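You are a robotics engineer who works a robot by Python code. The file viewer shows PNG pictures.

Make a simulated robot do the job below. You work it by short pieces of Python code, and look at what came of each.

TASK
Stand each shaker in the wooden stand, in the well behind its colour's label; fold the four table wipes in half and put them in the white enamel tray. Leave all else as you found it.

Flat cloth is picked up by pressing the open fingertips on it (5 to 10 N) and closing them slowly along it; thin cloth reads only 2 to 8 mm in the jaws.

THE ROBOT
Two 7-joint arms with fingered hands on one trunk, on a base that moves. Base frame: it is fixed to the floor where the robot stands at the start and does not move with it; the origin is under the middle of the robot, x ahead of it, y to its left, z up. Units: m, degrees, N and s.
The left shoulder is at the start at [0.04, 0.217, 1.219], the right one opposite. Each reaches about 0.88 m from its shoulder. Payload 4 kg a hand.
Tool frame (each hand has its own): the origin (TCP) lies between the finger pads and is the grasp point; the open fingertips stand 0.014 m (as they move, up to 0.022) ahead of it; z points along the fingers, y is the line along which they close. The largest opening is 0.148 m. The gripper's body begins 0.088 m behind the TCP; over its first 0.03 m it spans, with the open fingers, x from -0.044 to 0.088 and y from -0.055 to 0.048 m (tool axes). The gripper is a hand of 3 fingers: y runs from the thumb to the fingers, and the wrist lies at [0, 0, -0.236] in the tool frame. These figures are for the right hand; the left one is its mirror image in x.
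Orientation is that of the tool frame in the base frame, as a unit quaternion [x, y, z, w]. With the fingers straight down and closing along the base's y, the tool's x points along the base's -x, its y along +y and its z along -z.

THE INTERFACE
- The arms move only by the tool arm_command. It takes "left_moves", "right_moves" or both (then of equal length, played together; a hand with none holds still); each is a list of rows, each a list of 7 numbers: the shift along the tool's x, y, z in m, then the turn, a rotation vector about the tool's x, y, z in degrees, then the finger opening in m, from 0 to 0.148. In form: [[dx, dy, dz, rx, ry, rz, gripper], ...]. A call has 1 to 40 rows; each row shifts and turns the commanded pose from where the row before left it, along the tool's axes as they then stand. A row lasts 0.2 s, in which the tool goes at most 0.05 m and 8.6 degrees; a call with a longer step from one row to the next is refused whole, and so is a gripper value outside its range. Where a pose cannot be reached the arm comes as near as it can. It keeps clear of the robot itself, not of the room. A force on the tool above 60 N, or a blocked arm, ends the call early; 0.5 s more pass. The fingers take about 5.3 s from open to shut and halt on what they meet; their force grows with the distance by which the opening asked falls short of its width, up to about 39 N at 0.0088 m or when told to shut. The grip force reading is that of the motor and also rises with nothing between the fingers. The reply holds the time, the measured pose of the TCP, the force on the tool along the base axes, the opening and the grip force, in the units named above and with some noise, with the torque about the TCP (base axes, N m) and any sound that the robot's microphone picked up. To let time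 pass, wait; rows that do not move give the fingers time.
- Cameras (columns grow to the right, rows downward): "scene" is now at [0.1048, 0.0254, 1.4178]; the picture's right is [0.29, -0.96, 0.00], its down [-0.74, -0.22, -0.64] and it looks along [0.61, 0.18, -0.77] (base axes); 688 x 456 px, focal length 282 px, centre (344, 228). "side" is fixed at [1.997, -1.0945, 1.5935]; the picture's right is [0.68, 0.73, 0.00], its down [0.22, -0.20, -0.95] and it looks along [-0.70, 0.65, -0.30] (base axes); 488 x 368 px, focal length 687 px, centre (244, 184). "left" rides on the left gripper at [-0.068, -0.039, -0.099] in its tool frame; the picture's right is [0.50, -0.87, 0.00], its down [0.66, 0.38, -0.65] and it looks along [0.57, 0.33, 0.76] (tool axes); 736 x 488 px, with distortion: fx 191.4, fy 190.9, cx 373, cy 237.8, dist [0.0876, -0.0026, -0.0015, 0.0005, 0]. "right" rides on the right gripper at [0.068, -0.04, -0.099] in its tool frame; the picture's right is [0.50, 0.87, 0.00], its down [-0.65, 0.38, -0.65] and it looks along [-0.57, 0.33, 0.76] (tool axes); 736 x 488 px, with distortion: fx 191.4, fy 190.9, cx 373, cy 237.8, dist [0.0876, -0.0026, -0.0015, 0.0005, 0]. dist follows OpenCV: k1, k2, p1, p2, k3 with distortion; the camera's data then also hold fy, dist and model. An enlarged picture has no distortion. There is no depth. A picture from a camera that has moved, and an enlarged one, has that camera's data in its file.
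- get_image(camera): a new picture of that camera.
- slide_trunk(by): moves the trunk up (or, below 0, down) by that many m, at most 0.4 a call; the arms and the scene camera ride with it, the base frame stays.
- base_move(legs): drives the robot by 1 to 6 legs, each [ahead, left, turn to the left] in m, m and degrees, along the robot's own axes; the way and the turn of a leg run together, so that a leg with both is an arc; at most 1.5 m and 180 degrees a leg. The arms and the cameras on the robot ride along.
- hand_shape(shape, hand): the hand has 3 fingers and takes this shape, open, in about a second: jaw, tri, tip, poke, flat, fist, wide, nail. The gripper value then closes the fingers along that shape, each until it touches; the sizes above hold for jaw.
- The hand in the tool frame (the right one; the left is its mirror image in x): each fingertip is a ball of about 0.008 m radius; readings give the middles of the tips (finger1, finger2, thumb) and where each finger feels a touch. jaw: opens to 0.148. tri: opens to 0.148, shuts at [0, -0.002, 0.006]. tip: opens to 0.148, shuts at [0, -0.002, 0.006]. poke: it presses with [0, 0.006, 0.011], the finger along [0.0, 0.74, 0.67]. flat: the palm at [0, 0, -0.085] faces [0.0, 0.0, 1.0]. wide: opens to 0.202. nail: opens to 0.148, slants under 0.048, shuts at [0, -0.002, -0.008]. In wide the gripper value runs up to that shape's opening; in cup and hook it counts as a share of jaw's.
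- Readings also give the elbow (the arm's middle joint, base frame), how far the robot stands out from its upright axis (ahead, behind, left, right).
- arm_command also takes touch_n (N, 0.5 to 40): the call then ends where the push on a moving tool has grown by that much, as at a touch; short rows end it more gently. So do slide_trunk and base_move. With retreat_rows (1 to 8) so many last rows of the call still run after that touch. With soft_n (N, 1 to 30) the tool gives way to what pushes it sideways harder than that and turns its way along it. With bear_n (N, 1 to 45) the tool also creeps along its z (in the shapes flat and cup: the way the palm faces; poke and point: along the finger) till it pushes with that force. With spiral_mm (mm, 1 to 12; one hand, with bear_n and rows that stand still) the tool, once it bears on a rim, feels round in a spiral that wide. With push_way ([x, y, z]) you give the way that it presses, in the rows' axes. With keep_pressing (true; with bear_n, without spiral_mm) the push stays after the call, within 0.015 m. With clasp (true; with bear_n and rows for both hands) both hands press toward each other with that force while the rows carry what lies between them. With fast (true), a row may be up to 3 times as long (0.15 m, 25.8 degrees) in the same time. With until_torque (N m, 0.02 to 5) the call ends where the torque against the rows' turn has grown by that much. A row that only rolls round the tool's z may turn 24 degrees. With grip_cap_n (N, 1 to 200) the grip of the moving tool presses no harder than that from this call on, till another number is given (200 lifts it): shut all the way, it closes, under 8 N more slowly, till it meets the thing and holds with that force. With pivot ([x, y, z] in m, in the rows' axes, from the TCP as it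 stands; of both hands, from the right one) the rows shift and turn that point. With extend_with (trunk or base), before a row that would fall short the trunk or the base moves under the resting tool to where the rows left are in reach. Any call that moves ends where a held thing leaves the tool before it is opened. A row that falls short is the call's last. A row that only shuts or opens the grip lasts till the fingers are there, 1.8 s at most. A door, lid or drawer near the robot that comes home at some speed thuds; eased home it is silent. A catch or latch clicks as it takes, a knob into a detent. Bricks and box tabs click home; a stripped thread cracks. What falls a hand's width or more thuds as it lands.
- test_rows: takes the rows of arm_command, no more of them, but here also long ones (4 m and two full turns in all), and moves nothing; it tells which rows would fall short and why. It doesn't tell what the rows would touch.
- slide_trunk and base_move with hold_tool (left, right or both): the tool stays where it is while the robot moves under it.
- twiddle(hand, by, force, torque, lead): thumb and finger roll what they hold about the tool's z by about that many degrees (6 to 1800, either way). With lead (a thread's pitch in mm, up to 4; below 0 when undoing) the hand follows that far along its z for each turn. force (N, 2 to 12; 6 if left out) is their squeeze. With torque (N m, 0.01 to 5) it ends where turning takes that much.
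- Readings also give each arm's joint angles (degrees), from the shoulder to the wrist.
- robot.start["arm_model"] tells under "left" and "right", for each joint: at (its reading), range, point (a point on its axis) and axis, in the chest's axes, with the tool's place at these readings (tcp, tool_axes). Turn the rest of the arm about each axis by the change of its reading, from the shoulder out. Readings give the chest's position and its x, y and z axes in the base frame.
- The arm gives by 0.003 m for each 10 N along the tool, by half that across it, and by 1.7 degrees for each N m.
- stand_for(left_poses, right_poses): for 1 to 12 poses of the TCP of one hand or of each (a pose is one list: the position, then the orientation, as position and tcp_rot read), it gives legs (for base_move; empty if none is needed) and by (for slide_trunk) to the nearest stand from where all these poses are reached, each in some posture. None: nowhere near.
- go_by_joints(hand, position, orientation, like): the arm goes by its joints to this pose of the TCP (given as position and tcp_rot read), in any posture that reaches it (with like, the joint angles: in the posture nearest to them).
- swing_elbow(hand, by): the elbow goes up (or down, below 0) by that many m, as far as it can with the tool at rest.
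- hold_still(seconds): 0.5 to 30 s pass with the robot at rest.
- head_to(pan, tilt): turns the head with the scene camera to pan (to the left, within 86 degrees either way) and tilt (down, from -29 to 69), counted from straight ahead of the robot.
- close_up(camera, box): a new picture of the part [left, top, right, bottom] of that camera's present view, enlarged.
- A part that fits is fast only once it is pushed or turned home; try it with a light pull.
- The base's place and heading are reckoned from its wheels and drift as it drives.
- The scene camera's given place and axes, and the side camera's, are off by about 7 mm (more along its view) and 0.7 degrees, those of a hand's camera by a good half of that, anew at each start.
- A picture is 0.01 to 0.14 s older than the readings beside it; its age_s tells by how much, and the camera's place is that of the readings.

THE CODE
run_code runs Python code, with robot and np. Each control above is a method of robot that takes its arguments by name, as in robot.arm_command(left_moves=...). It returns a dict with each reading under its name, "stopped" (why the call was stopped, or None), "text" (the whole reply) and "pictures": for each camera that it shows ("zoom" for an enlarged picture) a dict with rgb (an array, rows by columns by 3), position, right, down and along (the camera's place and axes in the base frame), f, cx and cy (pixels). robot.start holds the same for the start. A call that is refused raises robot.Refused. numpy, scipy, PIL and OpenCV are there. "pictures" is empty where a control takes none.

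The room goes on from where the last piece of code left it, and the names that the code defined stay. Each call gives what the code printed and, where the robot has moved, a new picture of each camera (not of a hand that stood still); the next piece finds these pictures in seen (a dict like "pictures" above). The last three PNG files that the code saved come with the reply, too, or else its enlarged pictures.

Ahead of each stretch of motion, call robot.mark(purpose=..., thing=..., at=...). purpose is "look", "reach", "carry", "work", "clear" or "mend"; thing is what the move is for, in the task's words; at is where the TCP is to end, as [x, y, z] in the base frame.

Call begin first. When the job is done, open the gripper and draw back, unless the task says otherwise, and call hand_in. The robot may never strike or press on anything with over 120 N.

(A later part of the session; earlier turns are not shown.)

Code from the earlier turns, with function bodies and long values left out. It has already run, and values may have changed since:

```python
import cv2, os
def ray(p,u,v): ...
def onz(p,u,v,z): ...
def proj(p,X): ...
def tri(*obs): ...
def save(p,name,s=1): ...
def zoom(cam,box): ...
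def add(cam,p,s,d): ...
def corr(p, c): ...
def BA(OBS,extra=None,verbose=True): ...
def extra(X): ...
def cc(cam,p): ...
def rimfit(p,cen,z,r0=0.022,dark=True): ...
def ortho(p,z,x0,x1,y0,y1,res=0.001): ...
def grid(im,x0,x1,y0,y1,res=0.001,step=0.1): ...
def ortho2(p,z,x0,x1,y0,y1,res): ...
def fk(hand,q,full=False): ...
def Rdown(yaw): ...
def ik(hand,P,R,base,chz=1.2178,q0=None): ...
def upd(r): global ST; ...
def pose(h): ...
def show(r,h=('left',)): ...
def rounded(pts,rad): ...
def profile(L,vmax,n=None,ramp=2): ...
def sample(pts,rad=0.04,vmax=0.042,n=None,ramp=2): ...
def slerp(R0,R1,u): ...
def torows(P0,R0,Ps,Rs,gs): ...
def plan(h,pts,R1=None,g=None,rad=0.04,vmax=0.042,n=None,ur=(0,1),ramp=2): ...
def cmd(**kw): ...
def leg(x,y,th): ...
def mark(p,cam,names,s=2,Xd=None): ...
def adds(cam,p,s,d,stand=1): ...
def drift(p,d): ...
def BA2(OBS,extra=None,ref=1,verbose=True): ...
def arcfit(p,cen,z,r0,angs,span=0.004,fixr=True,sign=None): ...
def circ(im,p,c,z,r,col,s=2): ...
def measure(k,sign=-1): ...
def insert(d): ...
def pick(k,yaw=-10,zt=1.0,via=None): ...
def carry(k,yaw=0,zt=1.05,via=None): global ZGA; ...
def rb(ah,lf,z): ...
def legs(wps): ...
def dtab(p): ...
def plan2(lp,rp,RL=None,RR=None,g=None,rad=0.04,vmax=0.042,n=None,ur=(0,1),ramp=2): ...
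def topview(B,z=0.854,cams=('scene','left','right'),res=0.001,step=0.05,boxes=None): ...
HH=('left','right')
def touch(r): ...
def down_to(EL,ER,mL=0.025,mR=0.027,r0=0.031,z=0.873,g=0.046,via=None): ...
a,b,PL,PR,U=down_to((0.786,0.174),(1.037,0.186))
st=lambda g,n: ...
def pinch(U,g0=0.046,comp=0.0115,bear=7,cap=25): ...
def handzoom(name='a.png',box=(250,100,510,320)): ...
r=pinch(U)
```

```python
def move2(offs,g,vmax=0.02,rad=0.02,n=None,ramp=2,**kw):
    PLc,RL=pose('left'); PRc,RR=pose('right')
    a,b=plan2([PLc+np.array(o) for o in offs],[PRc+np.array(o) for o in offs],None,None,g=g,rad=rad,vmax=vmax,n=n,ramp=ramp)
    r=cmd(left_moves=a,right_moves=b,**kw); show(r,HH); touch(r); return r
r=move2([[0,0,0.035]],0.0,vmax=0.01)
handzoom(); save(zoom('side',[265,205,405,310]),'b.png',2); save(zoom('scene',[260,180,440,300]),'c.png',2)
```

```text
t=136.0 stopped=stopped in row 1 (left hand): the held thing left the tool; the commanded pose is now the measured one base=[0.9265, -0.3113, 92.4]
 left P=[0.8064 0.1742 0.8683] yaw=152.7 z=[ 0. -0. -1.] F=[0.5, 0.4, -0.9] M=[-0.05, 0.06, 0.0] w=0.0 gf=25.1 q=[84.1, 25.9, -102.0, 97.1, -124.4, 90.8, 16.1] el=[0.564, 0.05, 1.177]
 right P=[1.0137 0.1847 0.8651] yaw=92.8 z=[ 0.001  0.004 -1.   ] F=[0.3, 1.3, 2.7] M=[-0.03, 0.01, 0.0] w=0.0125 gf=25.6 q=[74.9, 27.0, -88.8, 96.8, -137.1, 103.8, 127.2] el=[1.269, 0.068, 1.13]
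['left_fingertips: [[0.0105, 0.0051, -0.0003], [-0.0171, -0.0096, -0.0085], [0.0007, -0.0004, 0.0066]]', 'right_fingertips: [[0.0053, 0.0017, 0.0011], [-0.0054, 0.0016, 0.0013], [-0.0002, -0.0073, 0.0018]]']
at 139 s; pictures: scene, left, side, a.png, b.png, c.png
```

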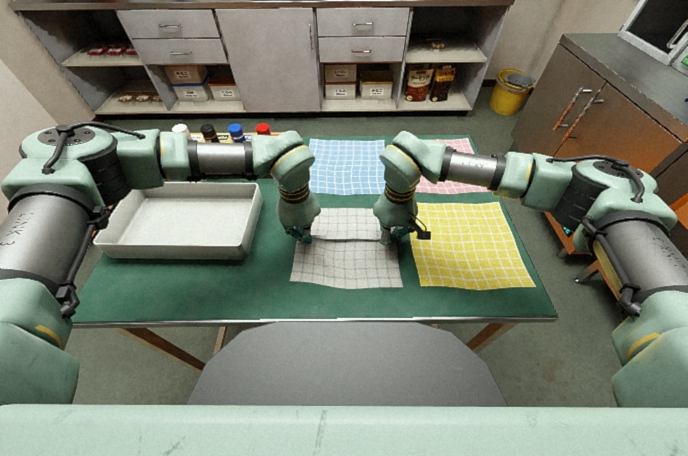

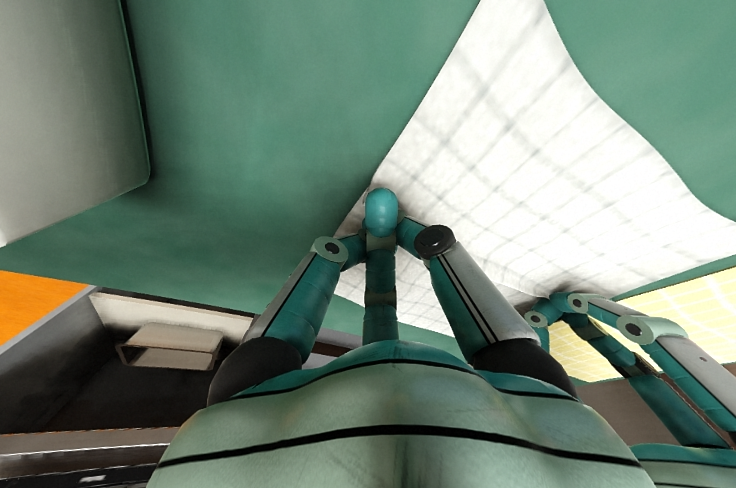

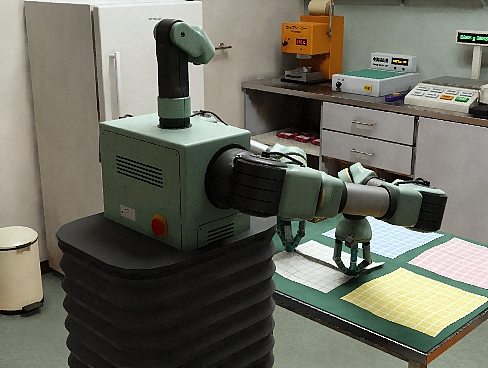

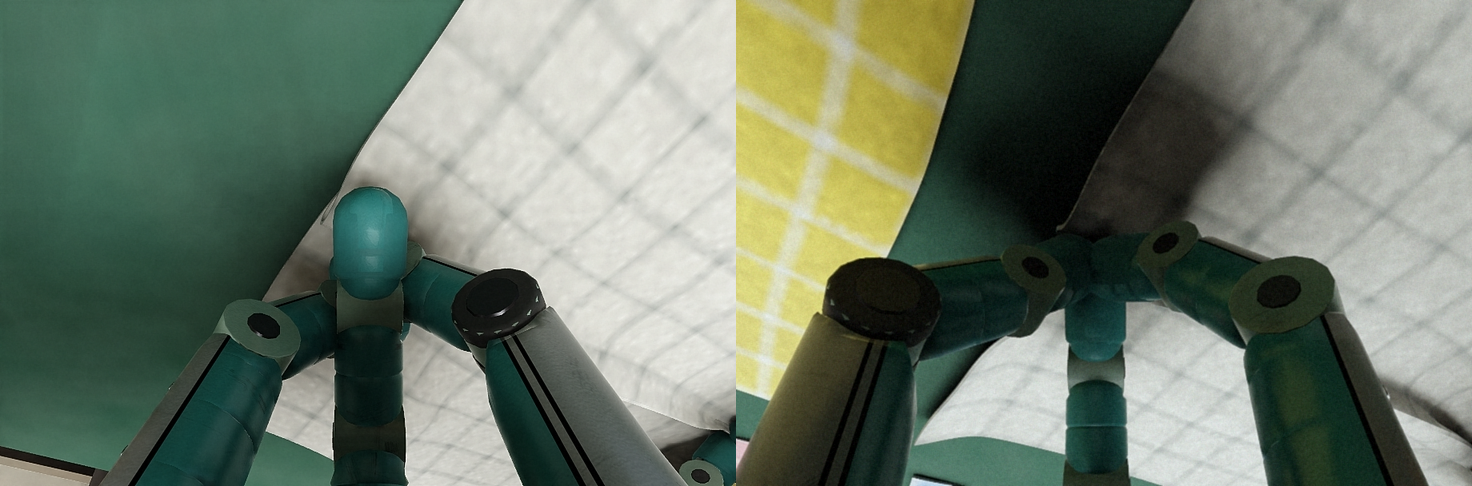

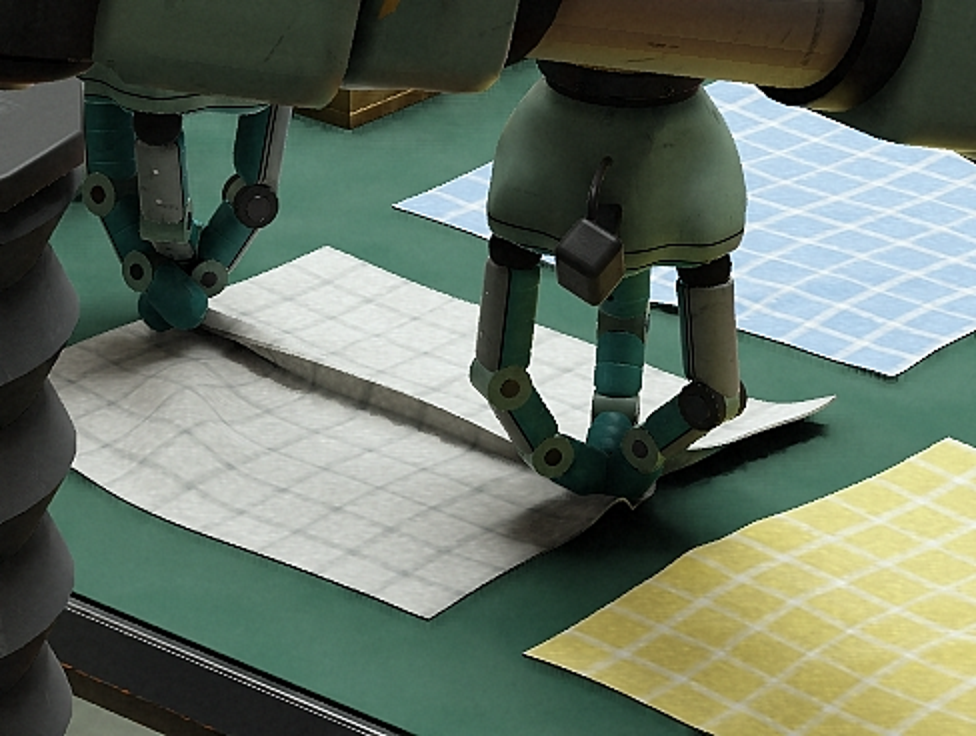

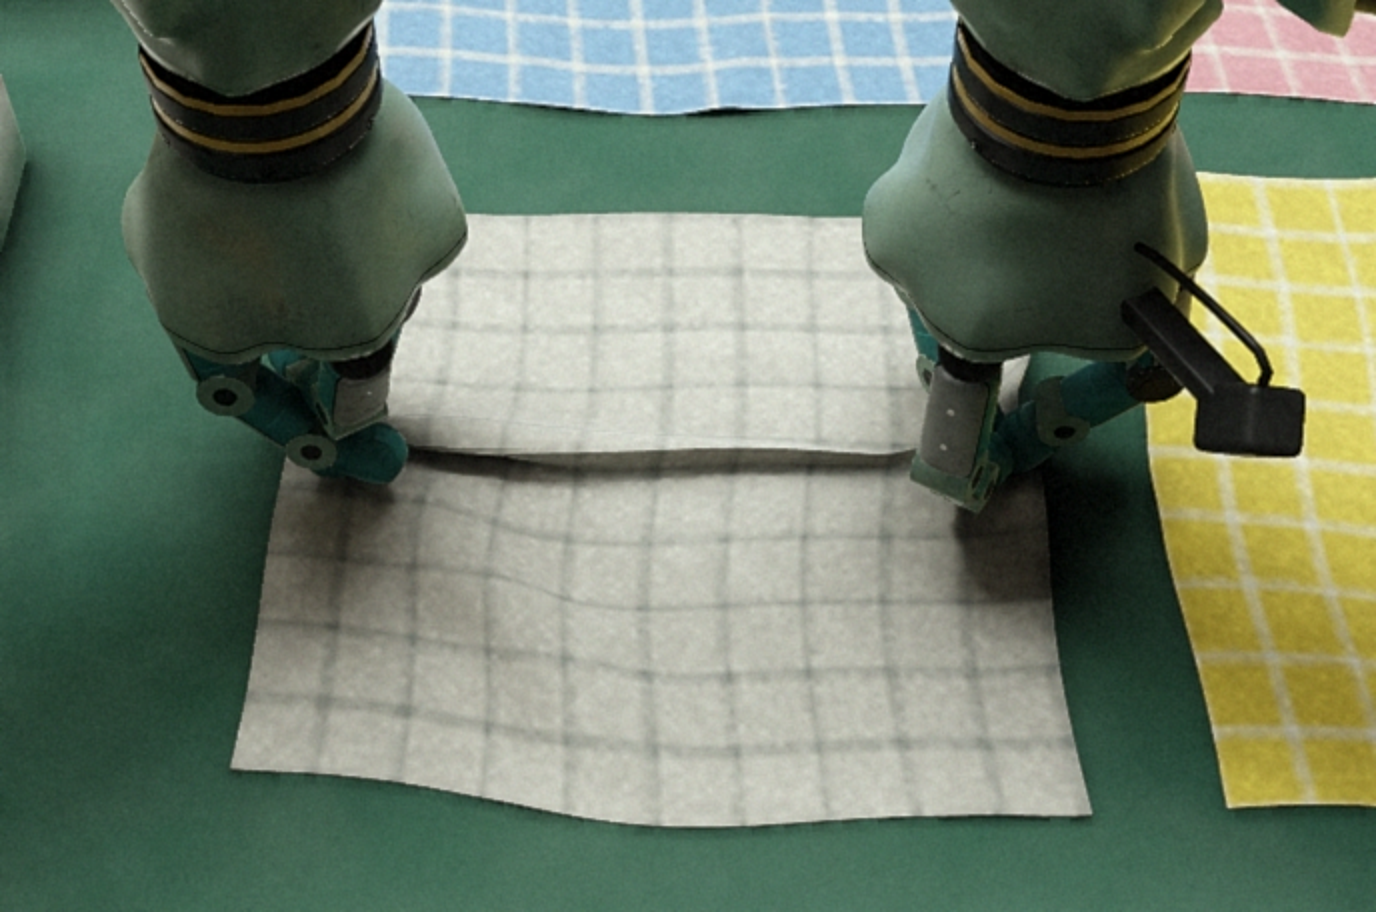

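```python
r=move2([[0,0,0.025]],0.0,vmax=0.01)
handzoom(); save(zoom('side',[265,205,405,310]),'b.png',2); save(zoom('scene',[260,180,440,300]),'c.png',2)
```

```text
t=140.2 stopped=stopped in row 4 (right hand): the held thing left the tool; the commanded pose is now the measured one base=[0.9265, -0.3113, 92.4]
 left P=[0.807  0.1742 0.8934] yaw=152.7 z=[ 0.     0.002 -1.   ] F=[0.5, 0.7, -1.0] M=[-0.12, 0.08, -0.01] w=0.0 gf=3.4 q=[86.8, 26.4, -101.3, 98.6, -122.9, 92.9, 15.7] el=[0.5611, 0.05, 1.193]
 right P=[1.0138 0.185  0.8903] yaw=92.8 z=[-0.     0.003 -1.   ] F=[0.2, 0.5, -0.1] M=[-0.08, 0.02, -0.02] w=0.0066 gf=0.0 q=[77.6, 27.4, -88.2, 98.3, -135.6, 106.1, 126.9] el=[1.271, 0.071, 1.146]
['left_fingertips: [[-0.0022, 0.0066, 0.0056], [-0.0125, -0.0046, -0.0042], [0.0, -0.0068, 0.0076]]', 'right_fingertips: [[0.0081, 0.0041, 0.0055], [-0.0081, 0.004, 0.0046], [0.0007, -0.0094, 0.0059]]']
at 143 s; pictures: scene, right, left, side, a.png, b.png, c.png
```

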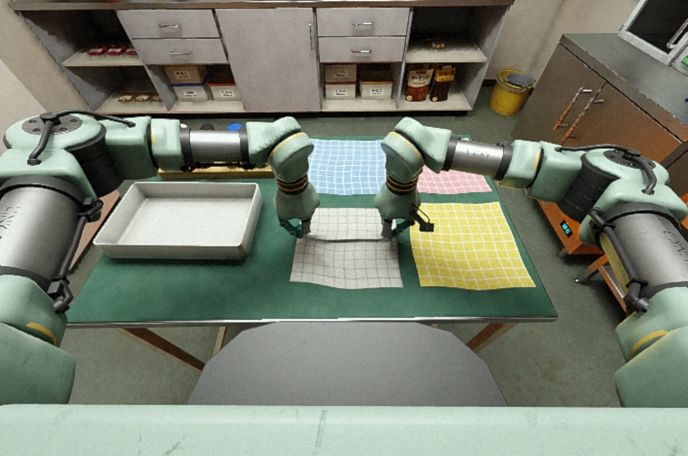

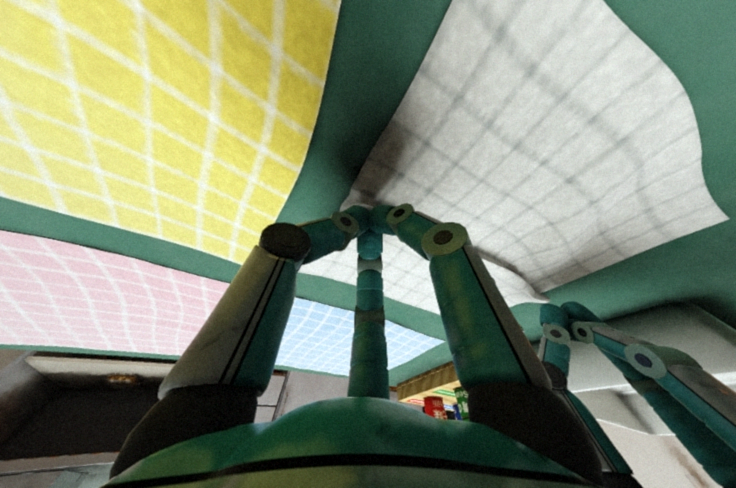

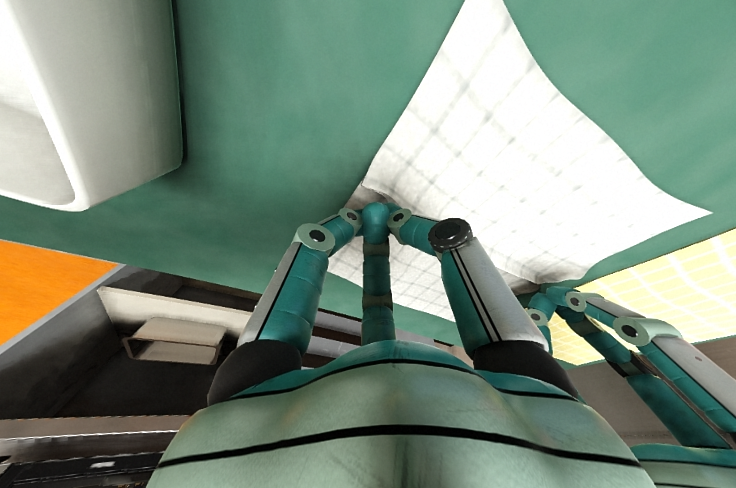

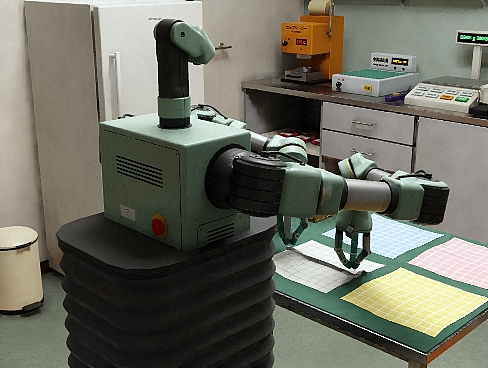

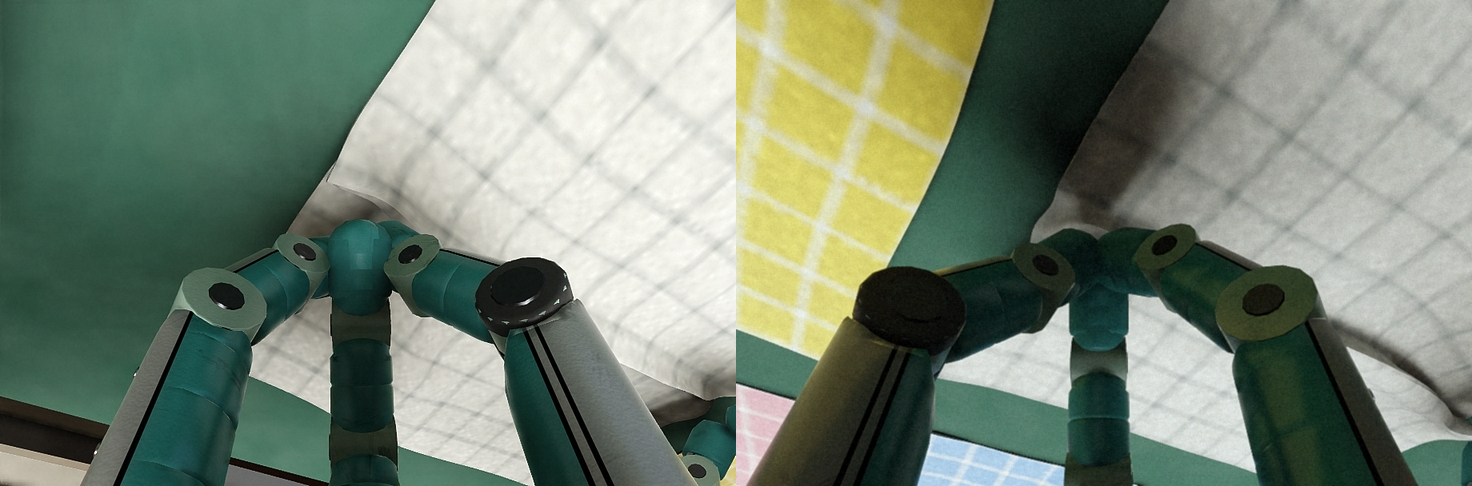

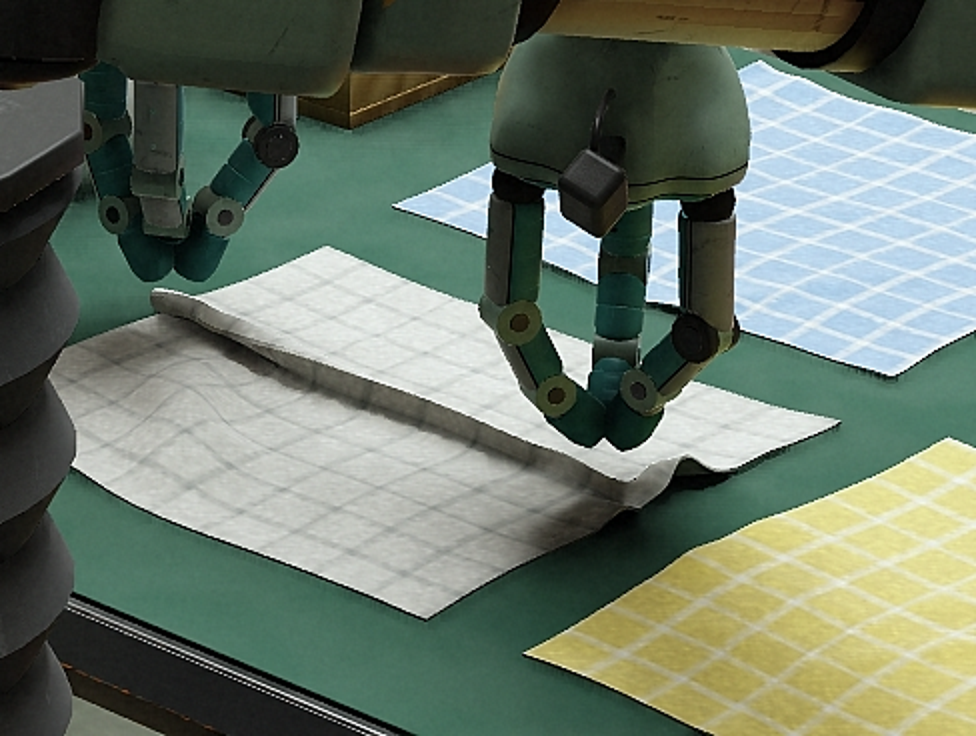

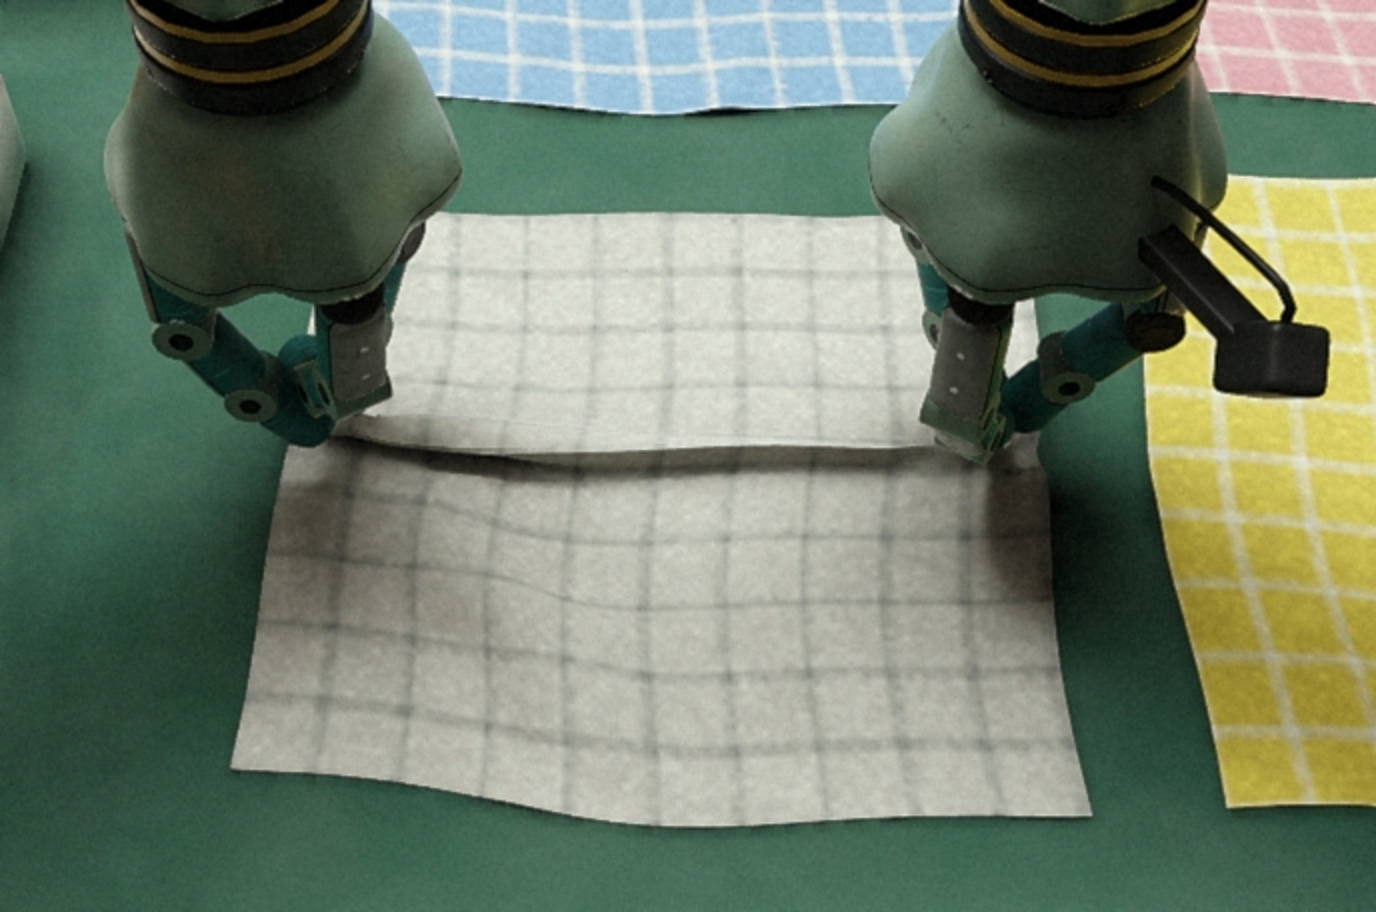

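```python
save(topview((0.72,1.12,-0.05,0.35),res=0.0008),'a.png')
save(zoom('side',[325,245,395,298]),'b.png',2)
```

```text
at 147 s; pictures: a.png, b.png
```

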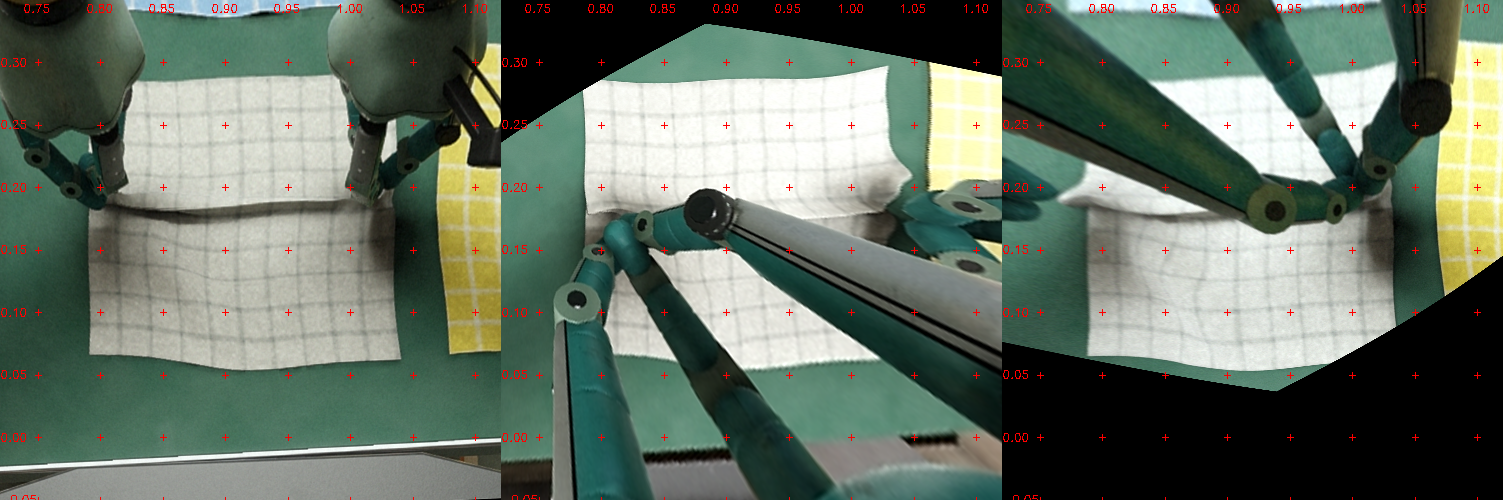

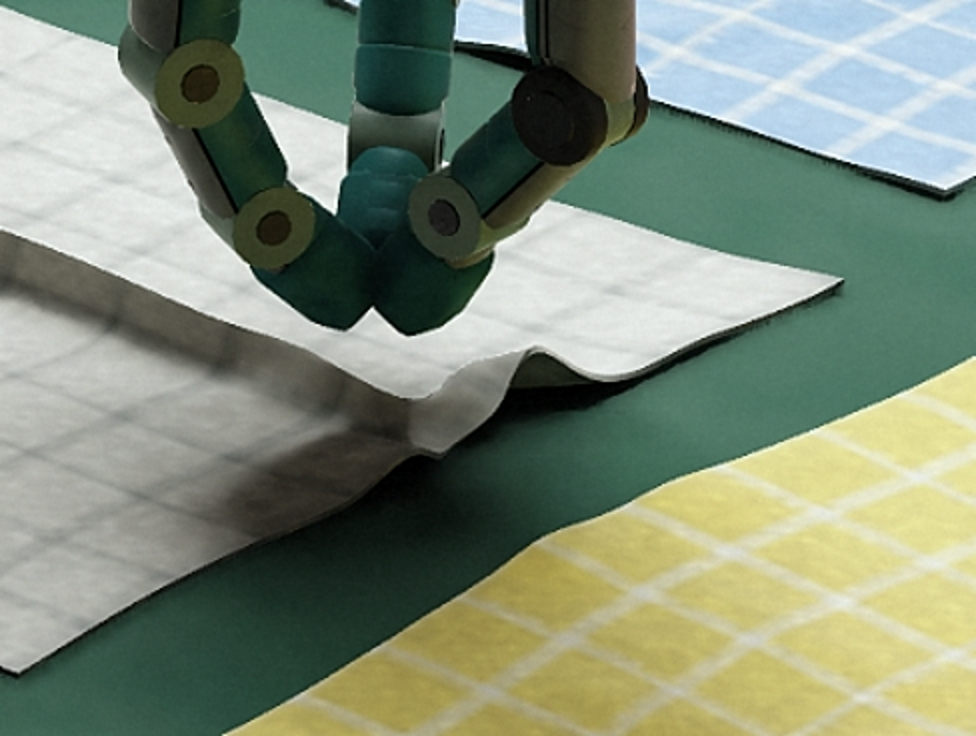

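```python
EL=np.array([0.789,0.176]);ER=np.array([1.035,0.181]); U=(ER-EL)/np.linalg.norm(ER-EL); r0=0.043
PL=EL+U*(0.025-r0/2); PR=ER-U*(0.042-r0/2)
robot.mark(purpose='mend',thing='white wipe',at=[PL[0],PL[1],0.867])
a,b=plan2([[*PL,0.888],[*PL,0.874]],[[*PR,0.888],[*PR,0.874]],Rdown(151.5),Rdown(91.5),g=0.07,rad=0.004,n=13)
r=cmd(left_moves=a,right_moves=b,grip_cap_n=10); show(r,HH); touch(r)
r=cmd(left_moves=st(0.07,5),right_moves=st(0.07,5),bear_n=9); show(r,HH); touch(r)
def closing(U,g0,g1,bear=9,cap=10,step=0.005,tail=0,k=0.25):
    n=int(np.ceil((g0-g1)/step-1e-6)); gs=np.linspace(g0,g1,n+1)[1:]; out={}; comp=(g0-g1)*k
    for h,s in (('left',1),('right',-1)):
        P0,R0=pose(h); d=R0.T@np.r_[U*s*comp/n,0]
        out[h+'_moves']=[[float(d[0]),float(d[1]),0,0,0,0,float(g)] for g in gs]+st(g1,tail)
    r=cmd(bear_n=bear,grip_cap_n=cap,**out); show(r,HH); touch(r); return r
r=closing(U,0.07,0.03)
handzoom(); save(zoom('side',[265,205,405,310]),'b.png',2); save(zoom('scene',[260,180,440,300]),'c.png',2)
```

```text
t=150.6 stopped=None base=[0.9265, -0.3113, 92.4]
 left P=[0.7924 0.1759 0.8739] yaw=151.8 z=[ 0.001 -0.002 -1.   ] F=[-0.2, 0.4, 0.0] M=[-0.05, -0.02, 0.02] w=0.0694 gf=0.0 q=[85.0, 27.8, -102.2, 97.7, -123.6, 90.8, 13.6] el=[0.553, 0.045, 1.182]
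 right P=[1.0144 0.1807 0.8743] yaw=91.8 z=[ 0.001  0.001 -1.   ] F=[1.5, 0.8, -0.5] M=[-0.11, 0.24, 0.02] w=0.0706 gf=0.0 q=[75.7, 27.4, -88.4, 98.4, -136.8, 105.1, 128.5] el=[1.272, 0.068, 1.135]
['left_fingertips: [[-0.0364, 0.0214, 0.0061], [0.0368, 0.0216, 0.0062], [-0.0004, -0.0427, 0.0065]]', 'right_fingertips: [[0.0365, 0.0228, 0.0064], [-0.0364, 0.0212, 0.0056], [0.0008, -0.0425, 0.0056]]']
t=152.2 stopped=None base=[0.9265, -0.3113, 92.4]
 left P=[0.7927 0.1762 0.8679] yaw=151.8 z=[ 0.001 -0.002 -1.   ] F=[-1.3, -0.1, 10.0] M=[-0.09, 0.0, 0.03] w=0.0698 gf=0.0 q=[84.2, 27.5, -102.3, 96.6, -123.6, 90.2, 13.2] el=[0.554, 0.046, 1.178]
 right P=[1.0139 0.181  0.8677] yaw=91.8 z=[-0.007  0.001 -1.   ] F=[1.1, 0.6, 9.9] M=[-0.22, 0.25, -0.01] w=0.0706 gf=0.1 q=[74.7, 27.4, -88.2, 97.4, -136.9, 104.0, 128.2] el=[1.271, 0.067, 1.13]
['left_fingertips: [[-0.0364, 0.0214, 0.0061], [0.0368, 0.0216, 0.0062], [0.0002, -0.0422, 0.0059]]', 'left_touch: [[-0.0375, 0.0218, 0.0149], -, -]', 'right_fingertips: [[0.0387, 0.0223, 0.0051], [-0.0364, 0.0212, 0.0056], [0.0008, -0.0425, 0.0056]]']
t=154.4 stopped=None base=[0.9266, -0.3113, 92.4]
 left P=[0.8035 0.1794 0.8651] yaw=151.8 z=[ 0.004  0.009 -1.   ] F=[1.2, 4.2, 7.3] M=[0.17, -0.06, 0.04] w=0.0265 gf=4.4 q=[83.8, 26.2, -102.1, 96.4, -124.5, 89.8, 14.6] el=[0.562, 0.049, 1.175]
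 right P=[1.0044 0.1803 0.8651] yaw=91.9 z=[ 0. -0. -1.] F=[0.7, 0.5, 0.4] M=[-0.09, 0.11, 0.0] w=0.0374 gf=10.1 q=[74.7, 25.9, -88.5, 97.0, -137.4, 104.4, 129.0] el=[1.262, 0.07, 1.128]
['left_fingertips: [[-0.0074, 0.004, 0.0006], [0.0066, 0.0037, -0.0005], [0.0001, -0.018, 0.0039]]', 'right_fingertips: [[0.0197, 0.0115, 0.0029], [-0.0165, 0.01, 0.0024], [0.0002, -0.0169, 0.0024]]']
at 155 s; pictures: scene, right, left, side, a.png, b.png, c.png
```

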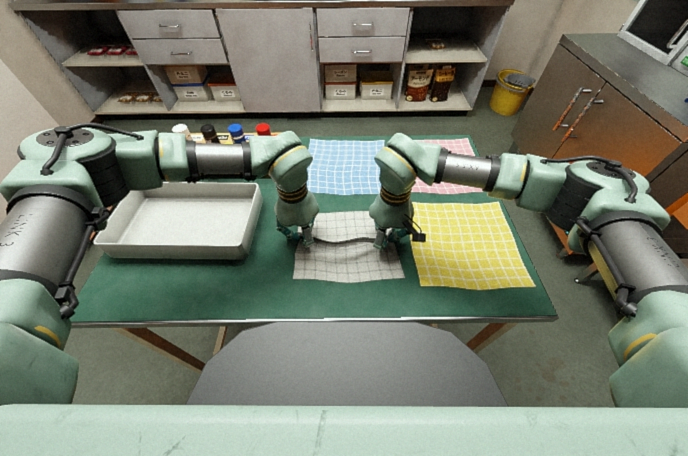

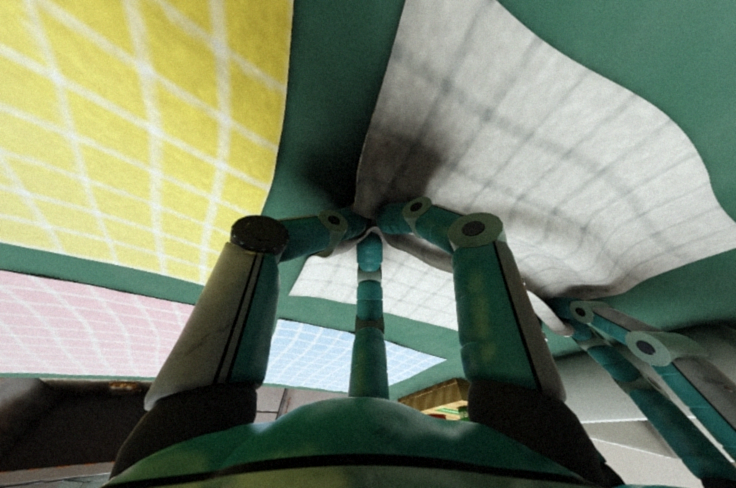

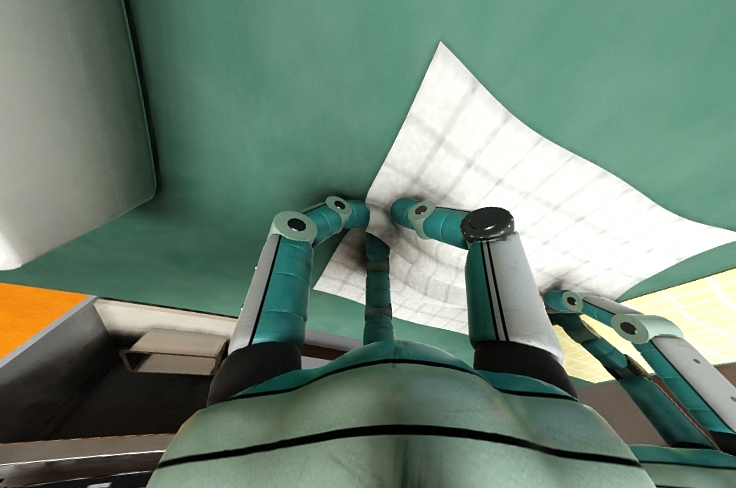

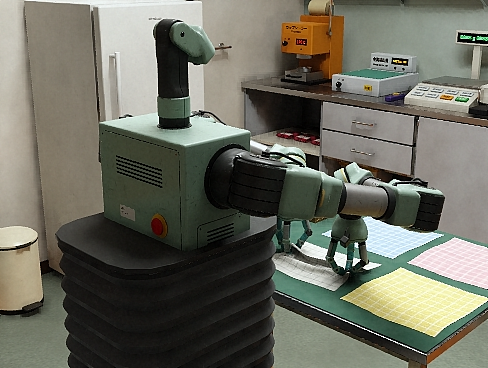

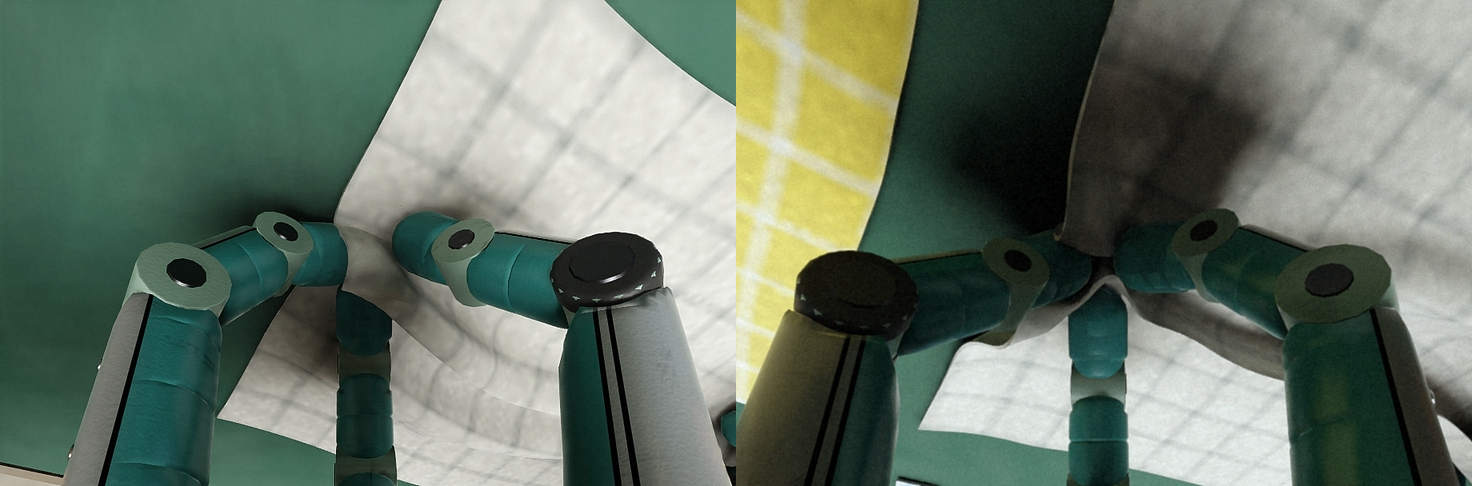

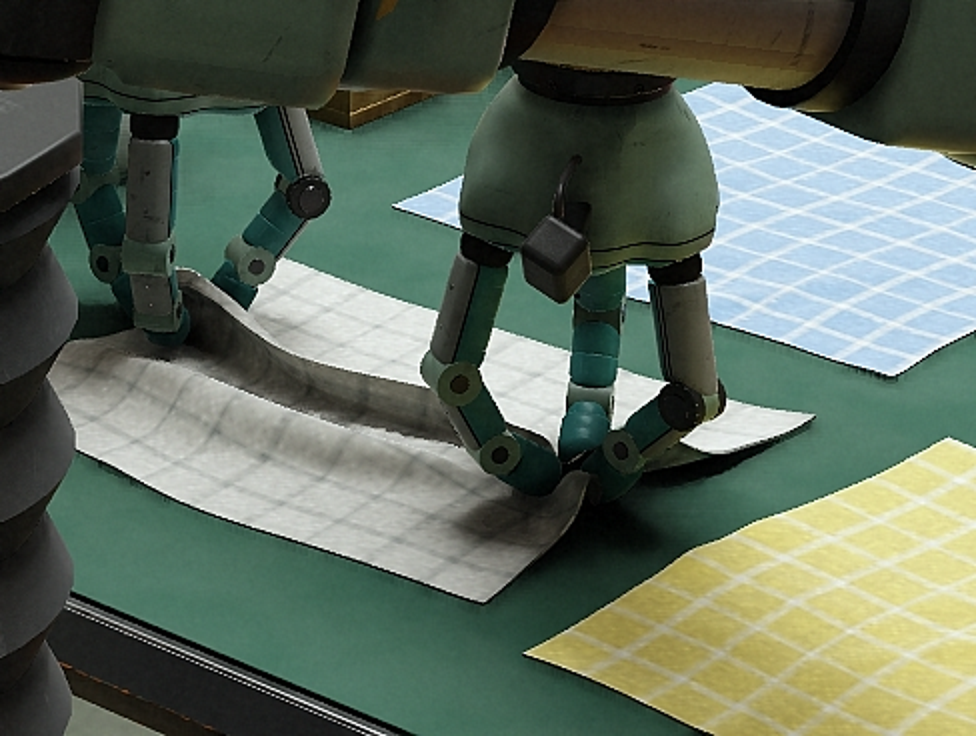

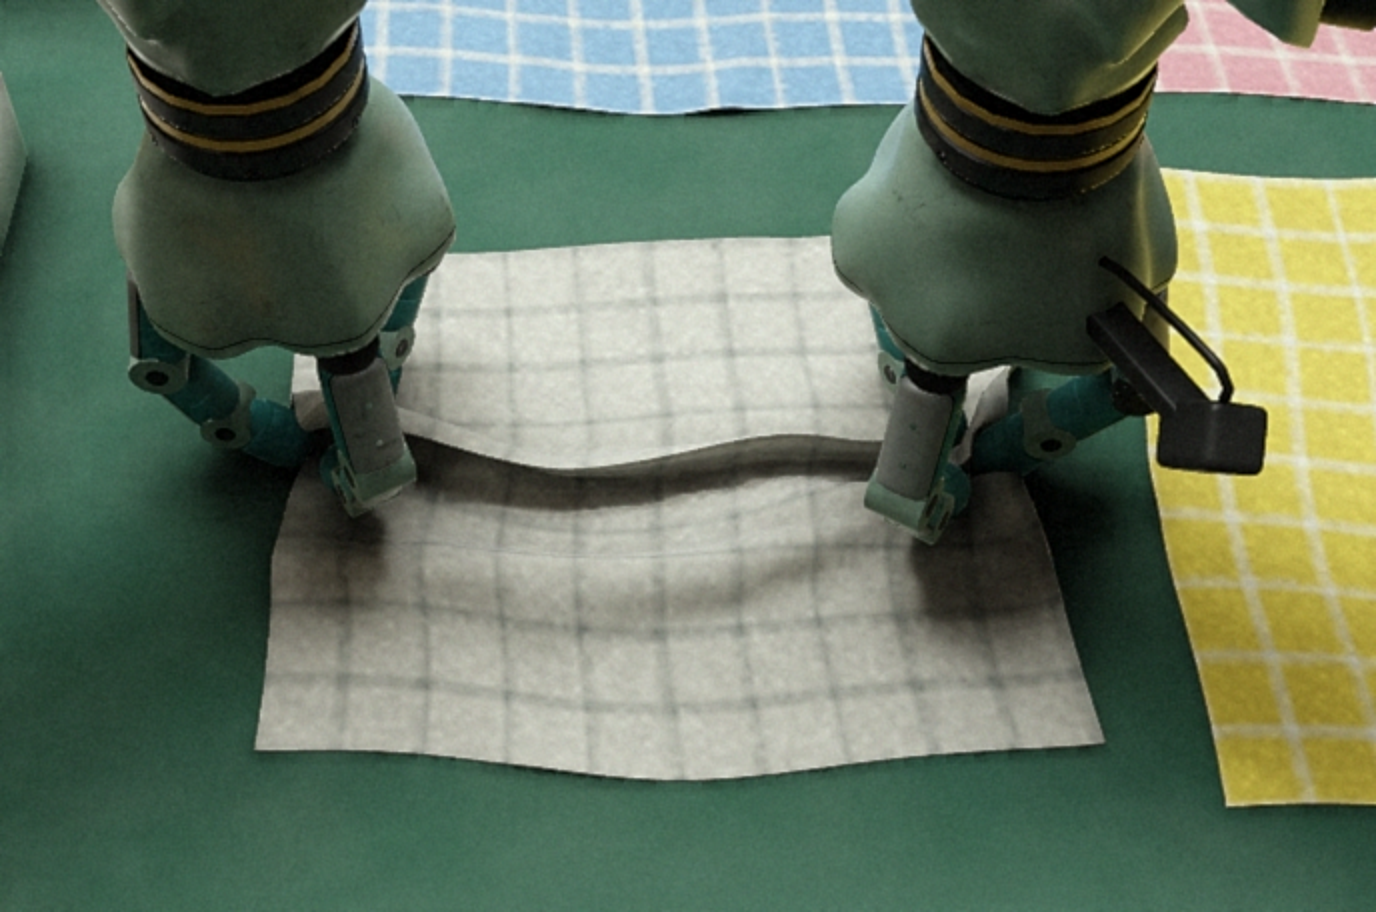

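```python
r=closing(U,0.03,0.0,bear=5,cap=10,step=0.006,tail=2,k=0.15)
handzoom(); save(zoom('side',[265,205,405,310]),'b.png',2)
```

```text
t=157.6 stopped=None base=[0.9265, -0.3113, 92.4]
 left P=[0.8057 0.177  0.8653] yaw=151.9 z=[-0.001  0.002 -1.   ] F=[-4.9, 1.4, 5.0] M=[-0.04, -0.12, 0.03] w=0.0179 gf=9.8 q=[83.9, 25.7, -102.3, 96.1, -124.3, 90.3, 14.8] el=[0.565, 0.05, 1.175]
 right P=[1.0016 0.1798 0.866 ] yaw=91.7 z=[ 0.003  0.    -1.   ] F=[3.4, 0.1, 4.7] M=[-0.13, 0.01, 0.0] w=0.0117 gf=9.7 q=[74.8, 25.3, -88.6, 96.6, -137.5, 104.8, 129.3] el=[1.259, 0.071, 1.129]
['left_fingertips: [[-0.0056, 0.0028, 0.0021], [0.0054, 0.002, 0.0024], [-0.0004, -0.0135, 0.0025]]', 'right_fingertips: [[0.01, 0.0051, 0.0033], [-0.0073, 0.0049, 0.0035], [-0.0002, -0.0089, 0.0039]]', 'right_touch: [-, -, [0.0002, -0.0097, 0.0133]]']
at 158 s; pictures: scene, right, left, side, a.png, b.png
```

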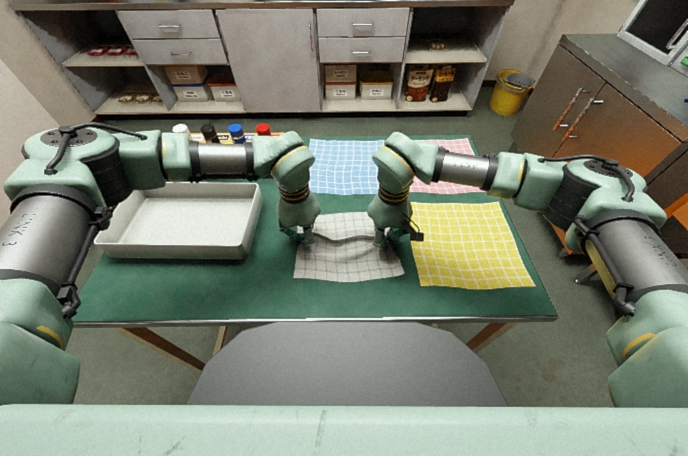

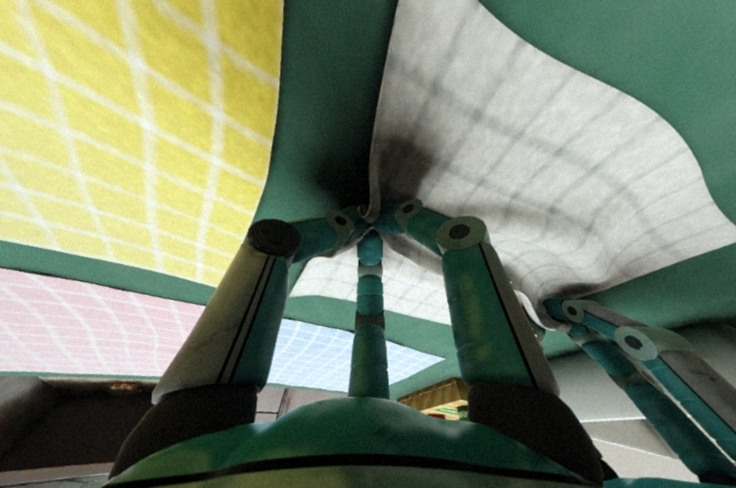

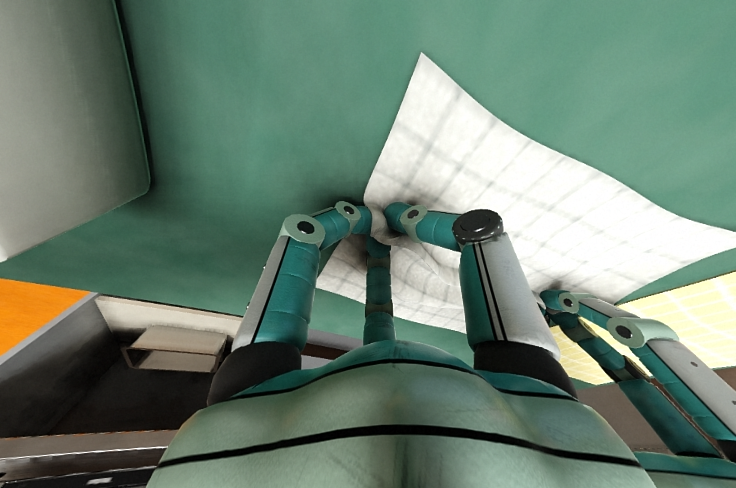

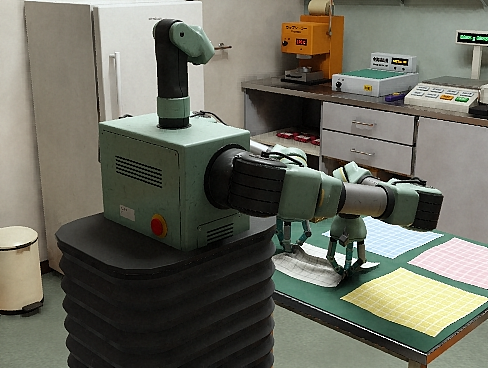

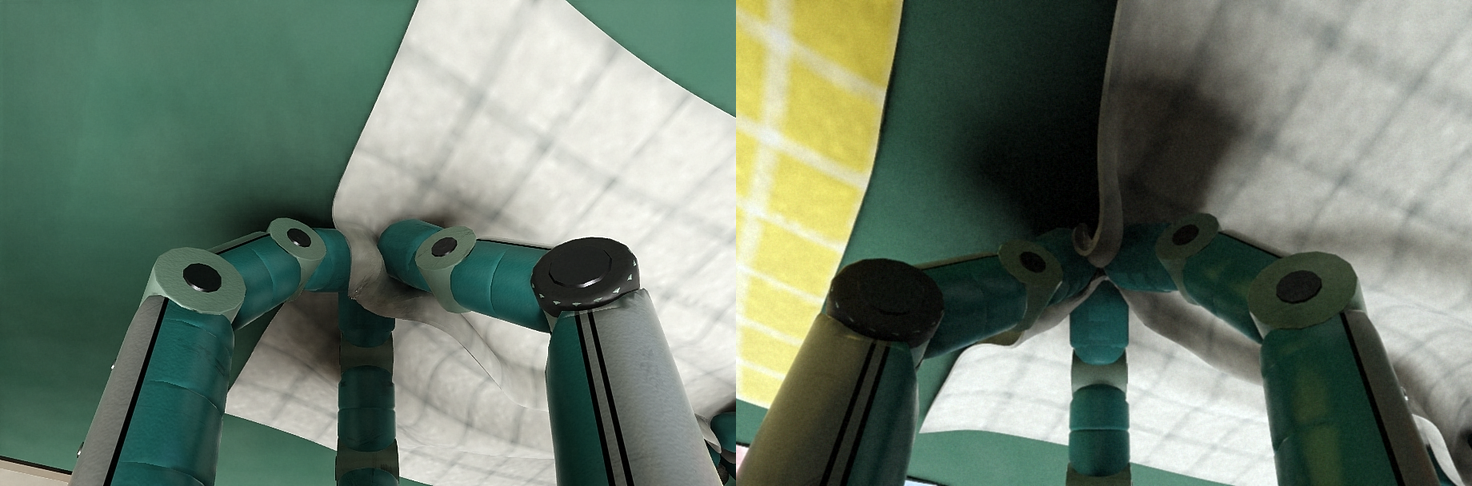

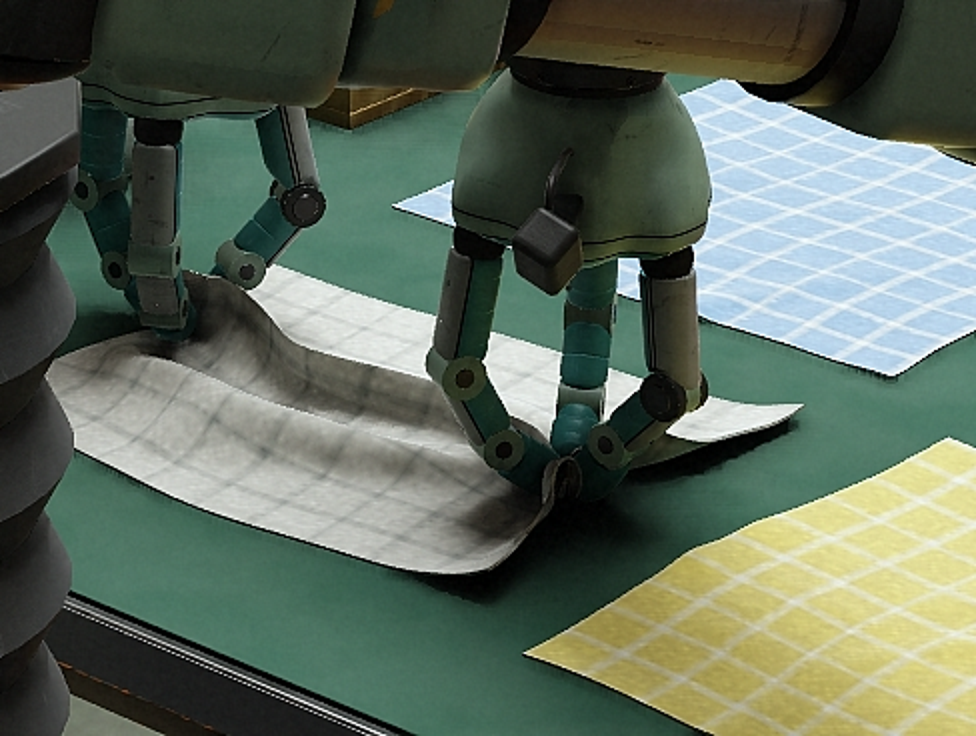

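```python
robot.mark(purpose='work',thing='white wipe',at=[0.806,0.177,1.0])
r=move2([[0,0,0.05]],0.0,vmax=0.008,ramp=3)
handzoom(box=(200,60,560,340)); save(zoom('side',[265,205,405,310]),'b.png',2); save(zoom('scene',[260,180,440,300]),'c.png',2)
```

```text
t=159.9 stopped=None base=[0.9265, -0.3113, 92.4]
 left P=[0.8073 0.1763 0.9122] yaw=151.8 z=[ 0.001 -0.002 -1.   ] F=[0.5, 0.4, -1.0] M=[-0.06, 0.09, -0.01] w=0.0117 gf=9.9 q=[88.9, 26.4, -100.9, 98.7, -121.2, 94.3, 13.7] el=[0.561, 0.051, 1.206]
 right P=[0.9999 0.1803 0.9133] yaw=91.8 z=[-0.     0.003 -1.   ] F=[1.0, 0.8, -0.2] M=[-0.13, 0.16, -0.02] w=0.0109 gf=10.5 q=[79.7, 25.8, -87.3, 99.3, -134.8, 109.0, 128.8] el=[1.262, 0.077, 1.159]
['left_fingertips: [[-0.0055, 0.0037, 0.0033], [0.0045, 0.0023, 0.0027], [0.0, -0.0124, 0.004]]', 'right_fingertips: [[0.0084, 0.0049, 0.0032], [-0.0073, 0.0049, 0.0035], [-0.0002, -0.0089, 0.0039]]']
at 160 s; pictures: scene, right, left, side, a.png, b.png, c.png
```

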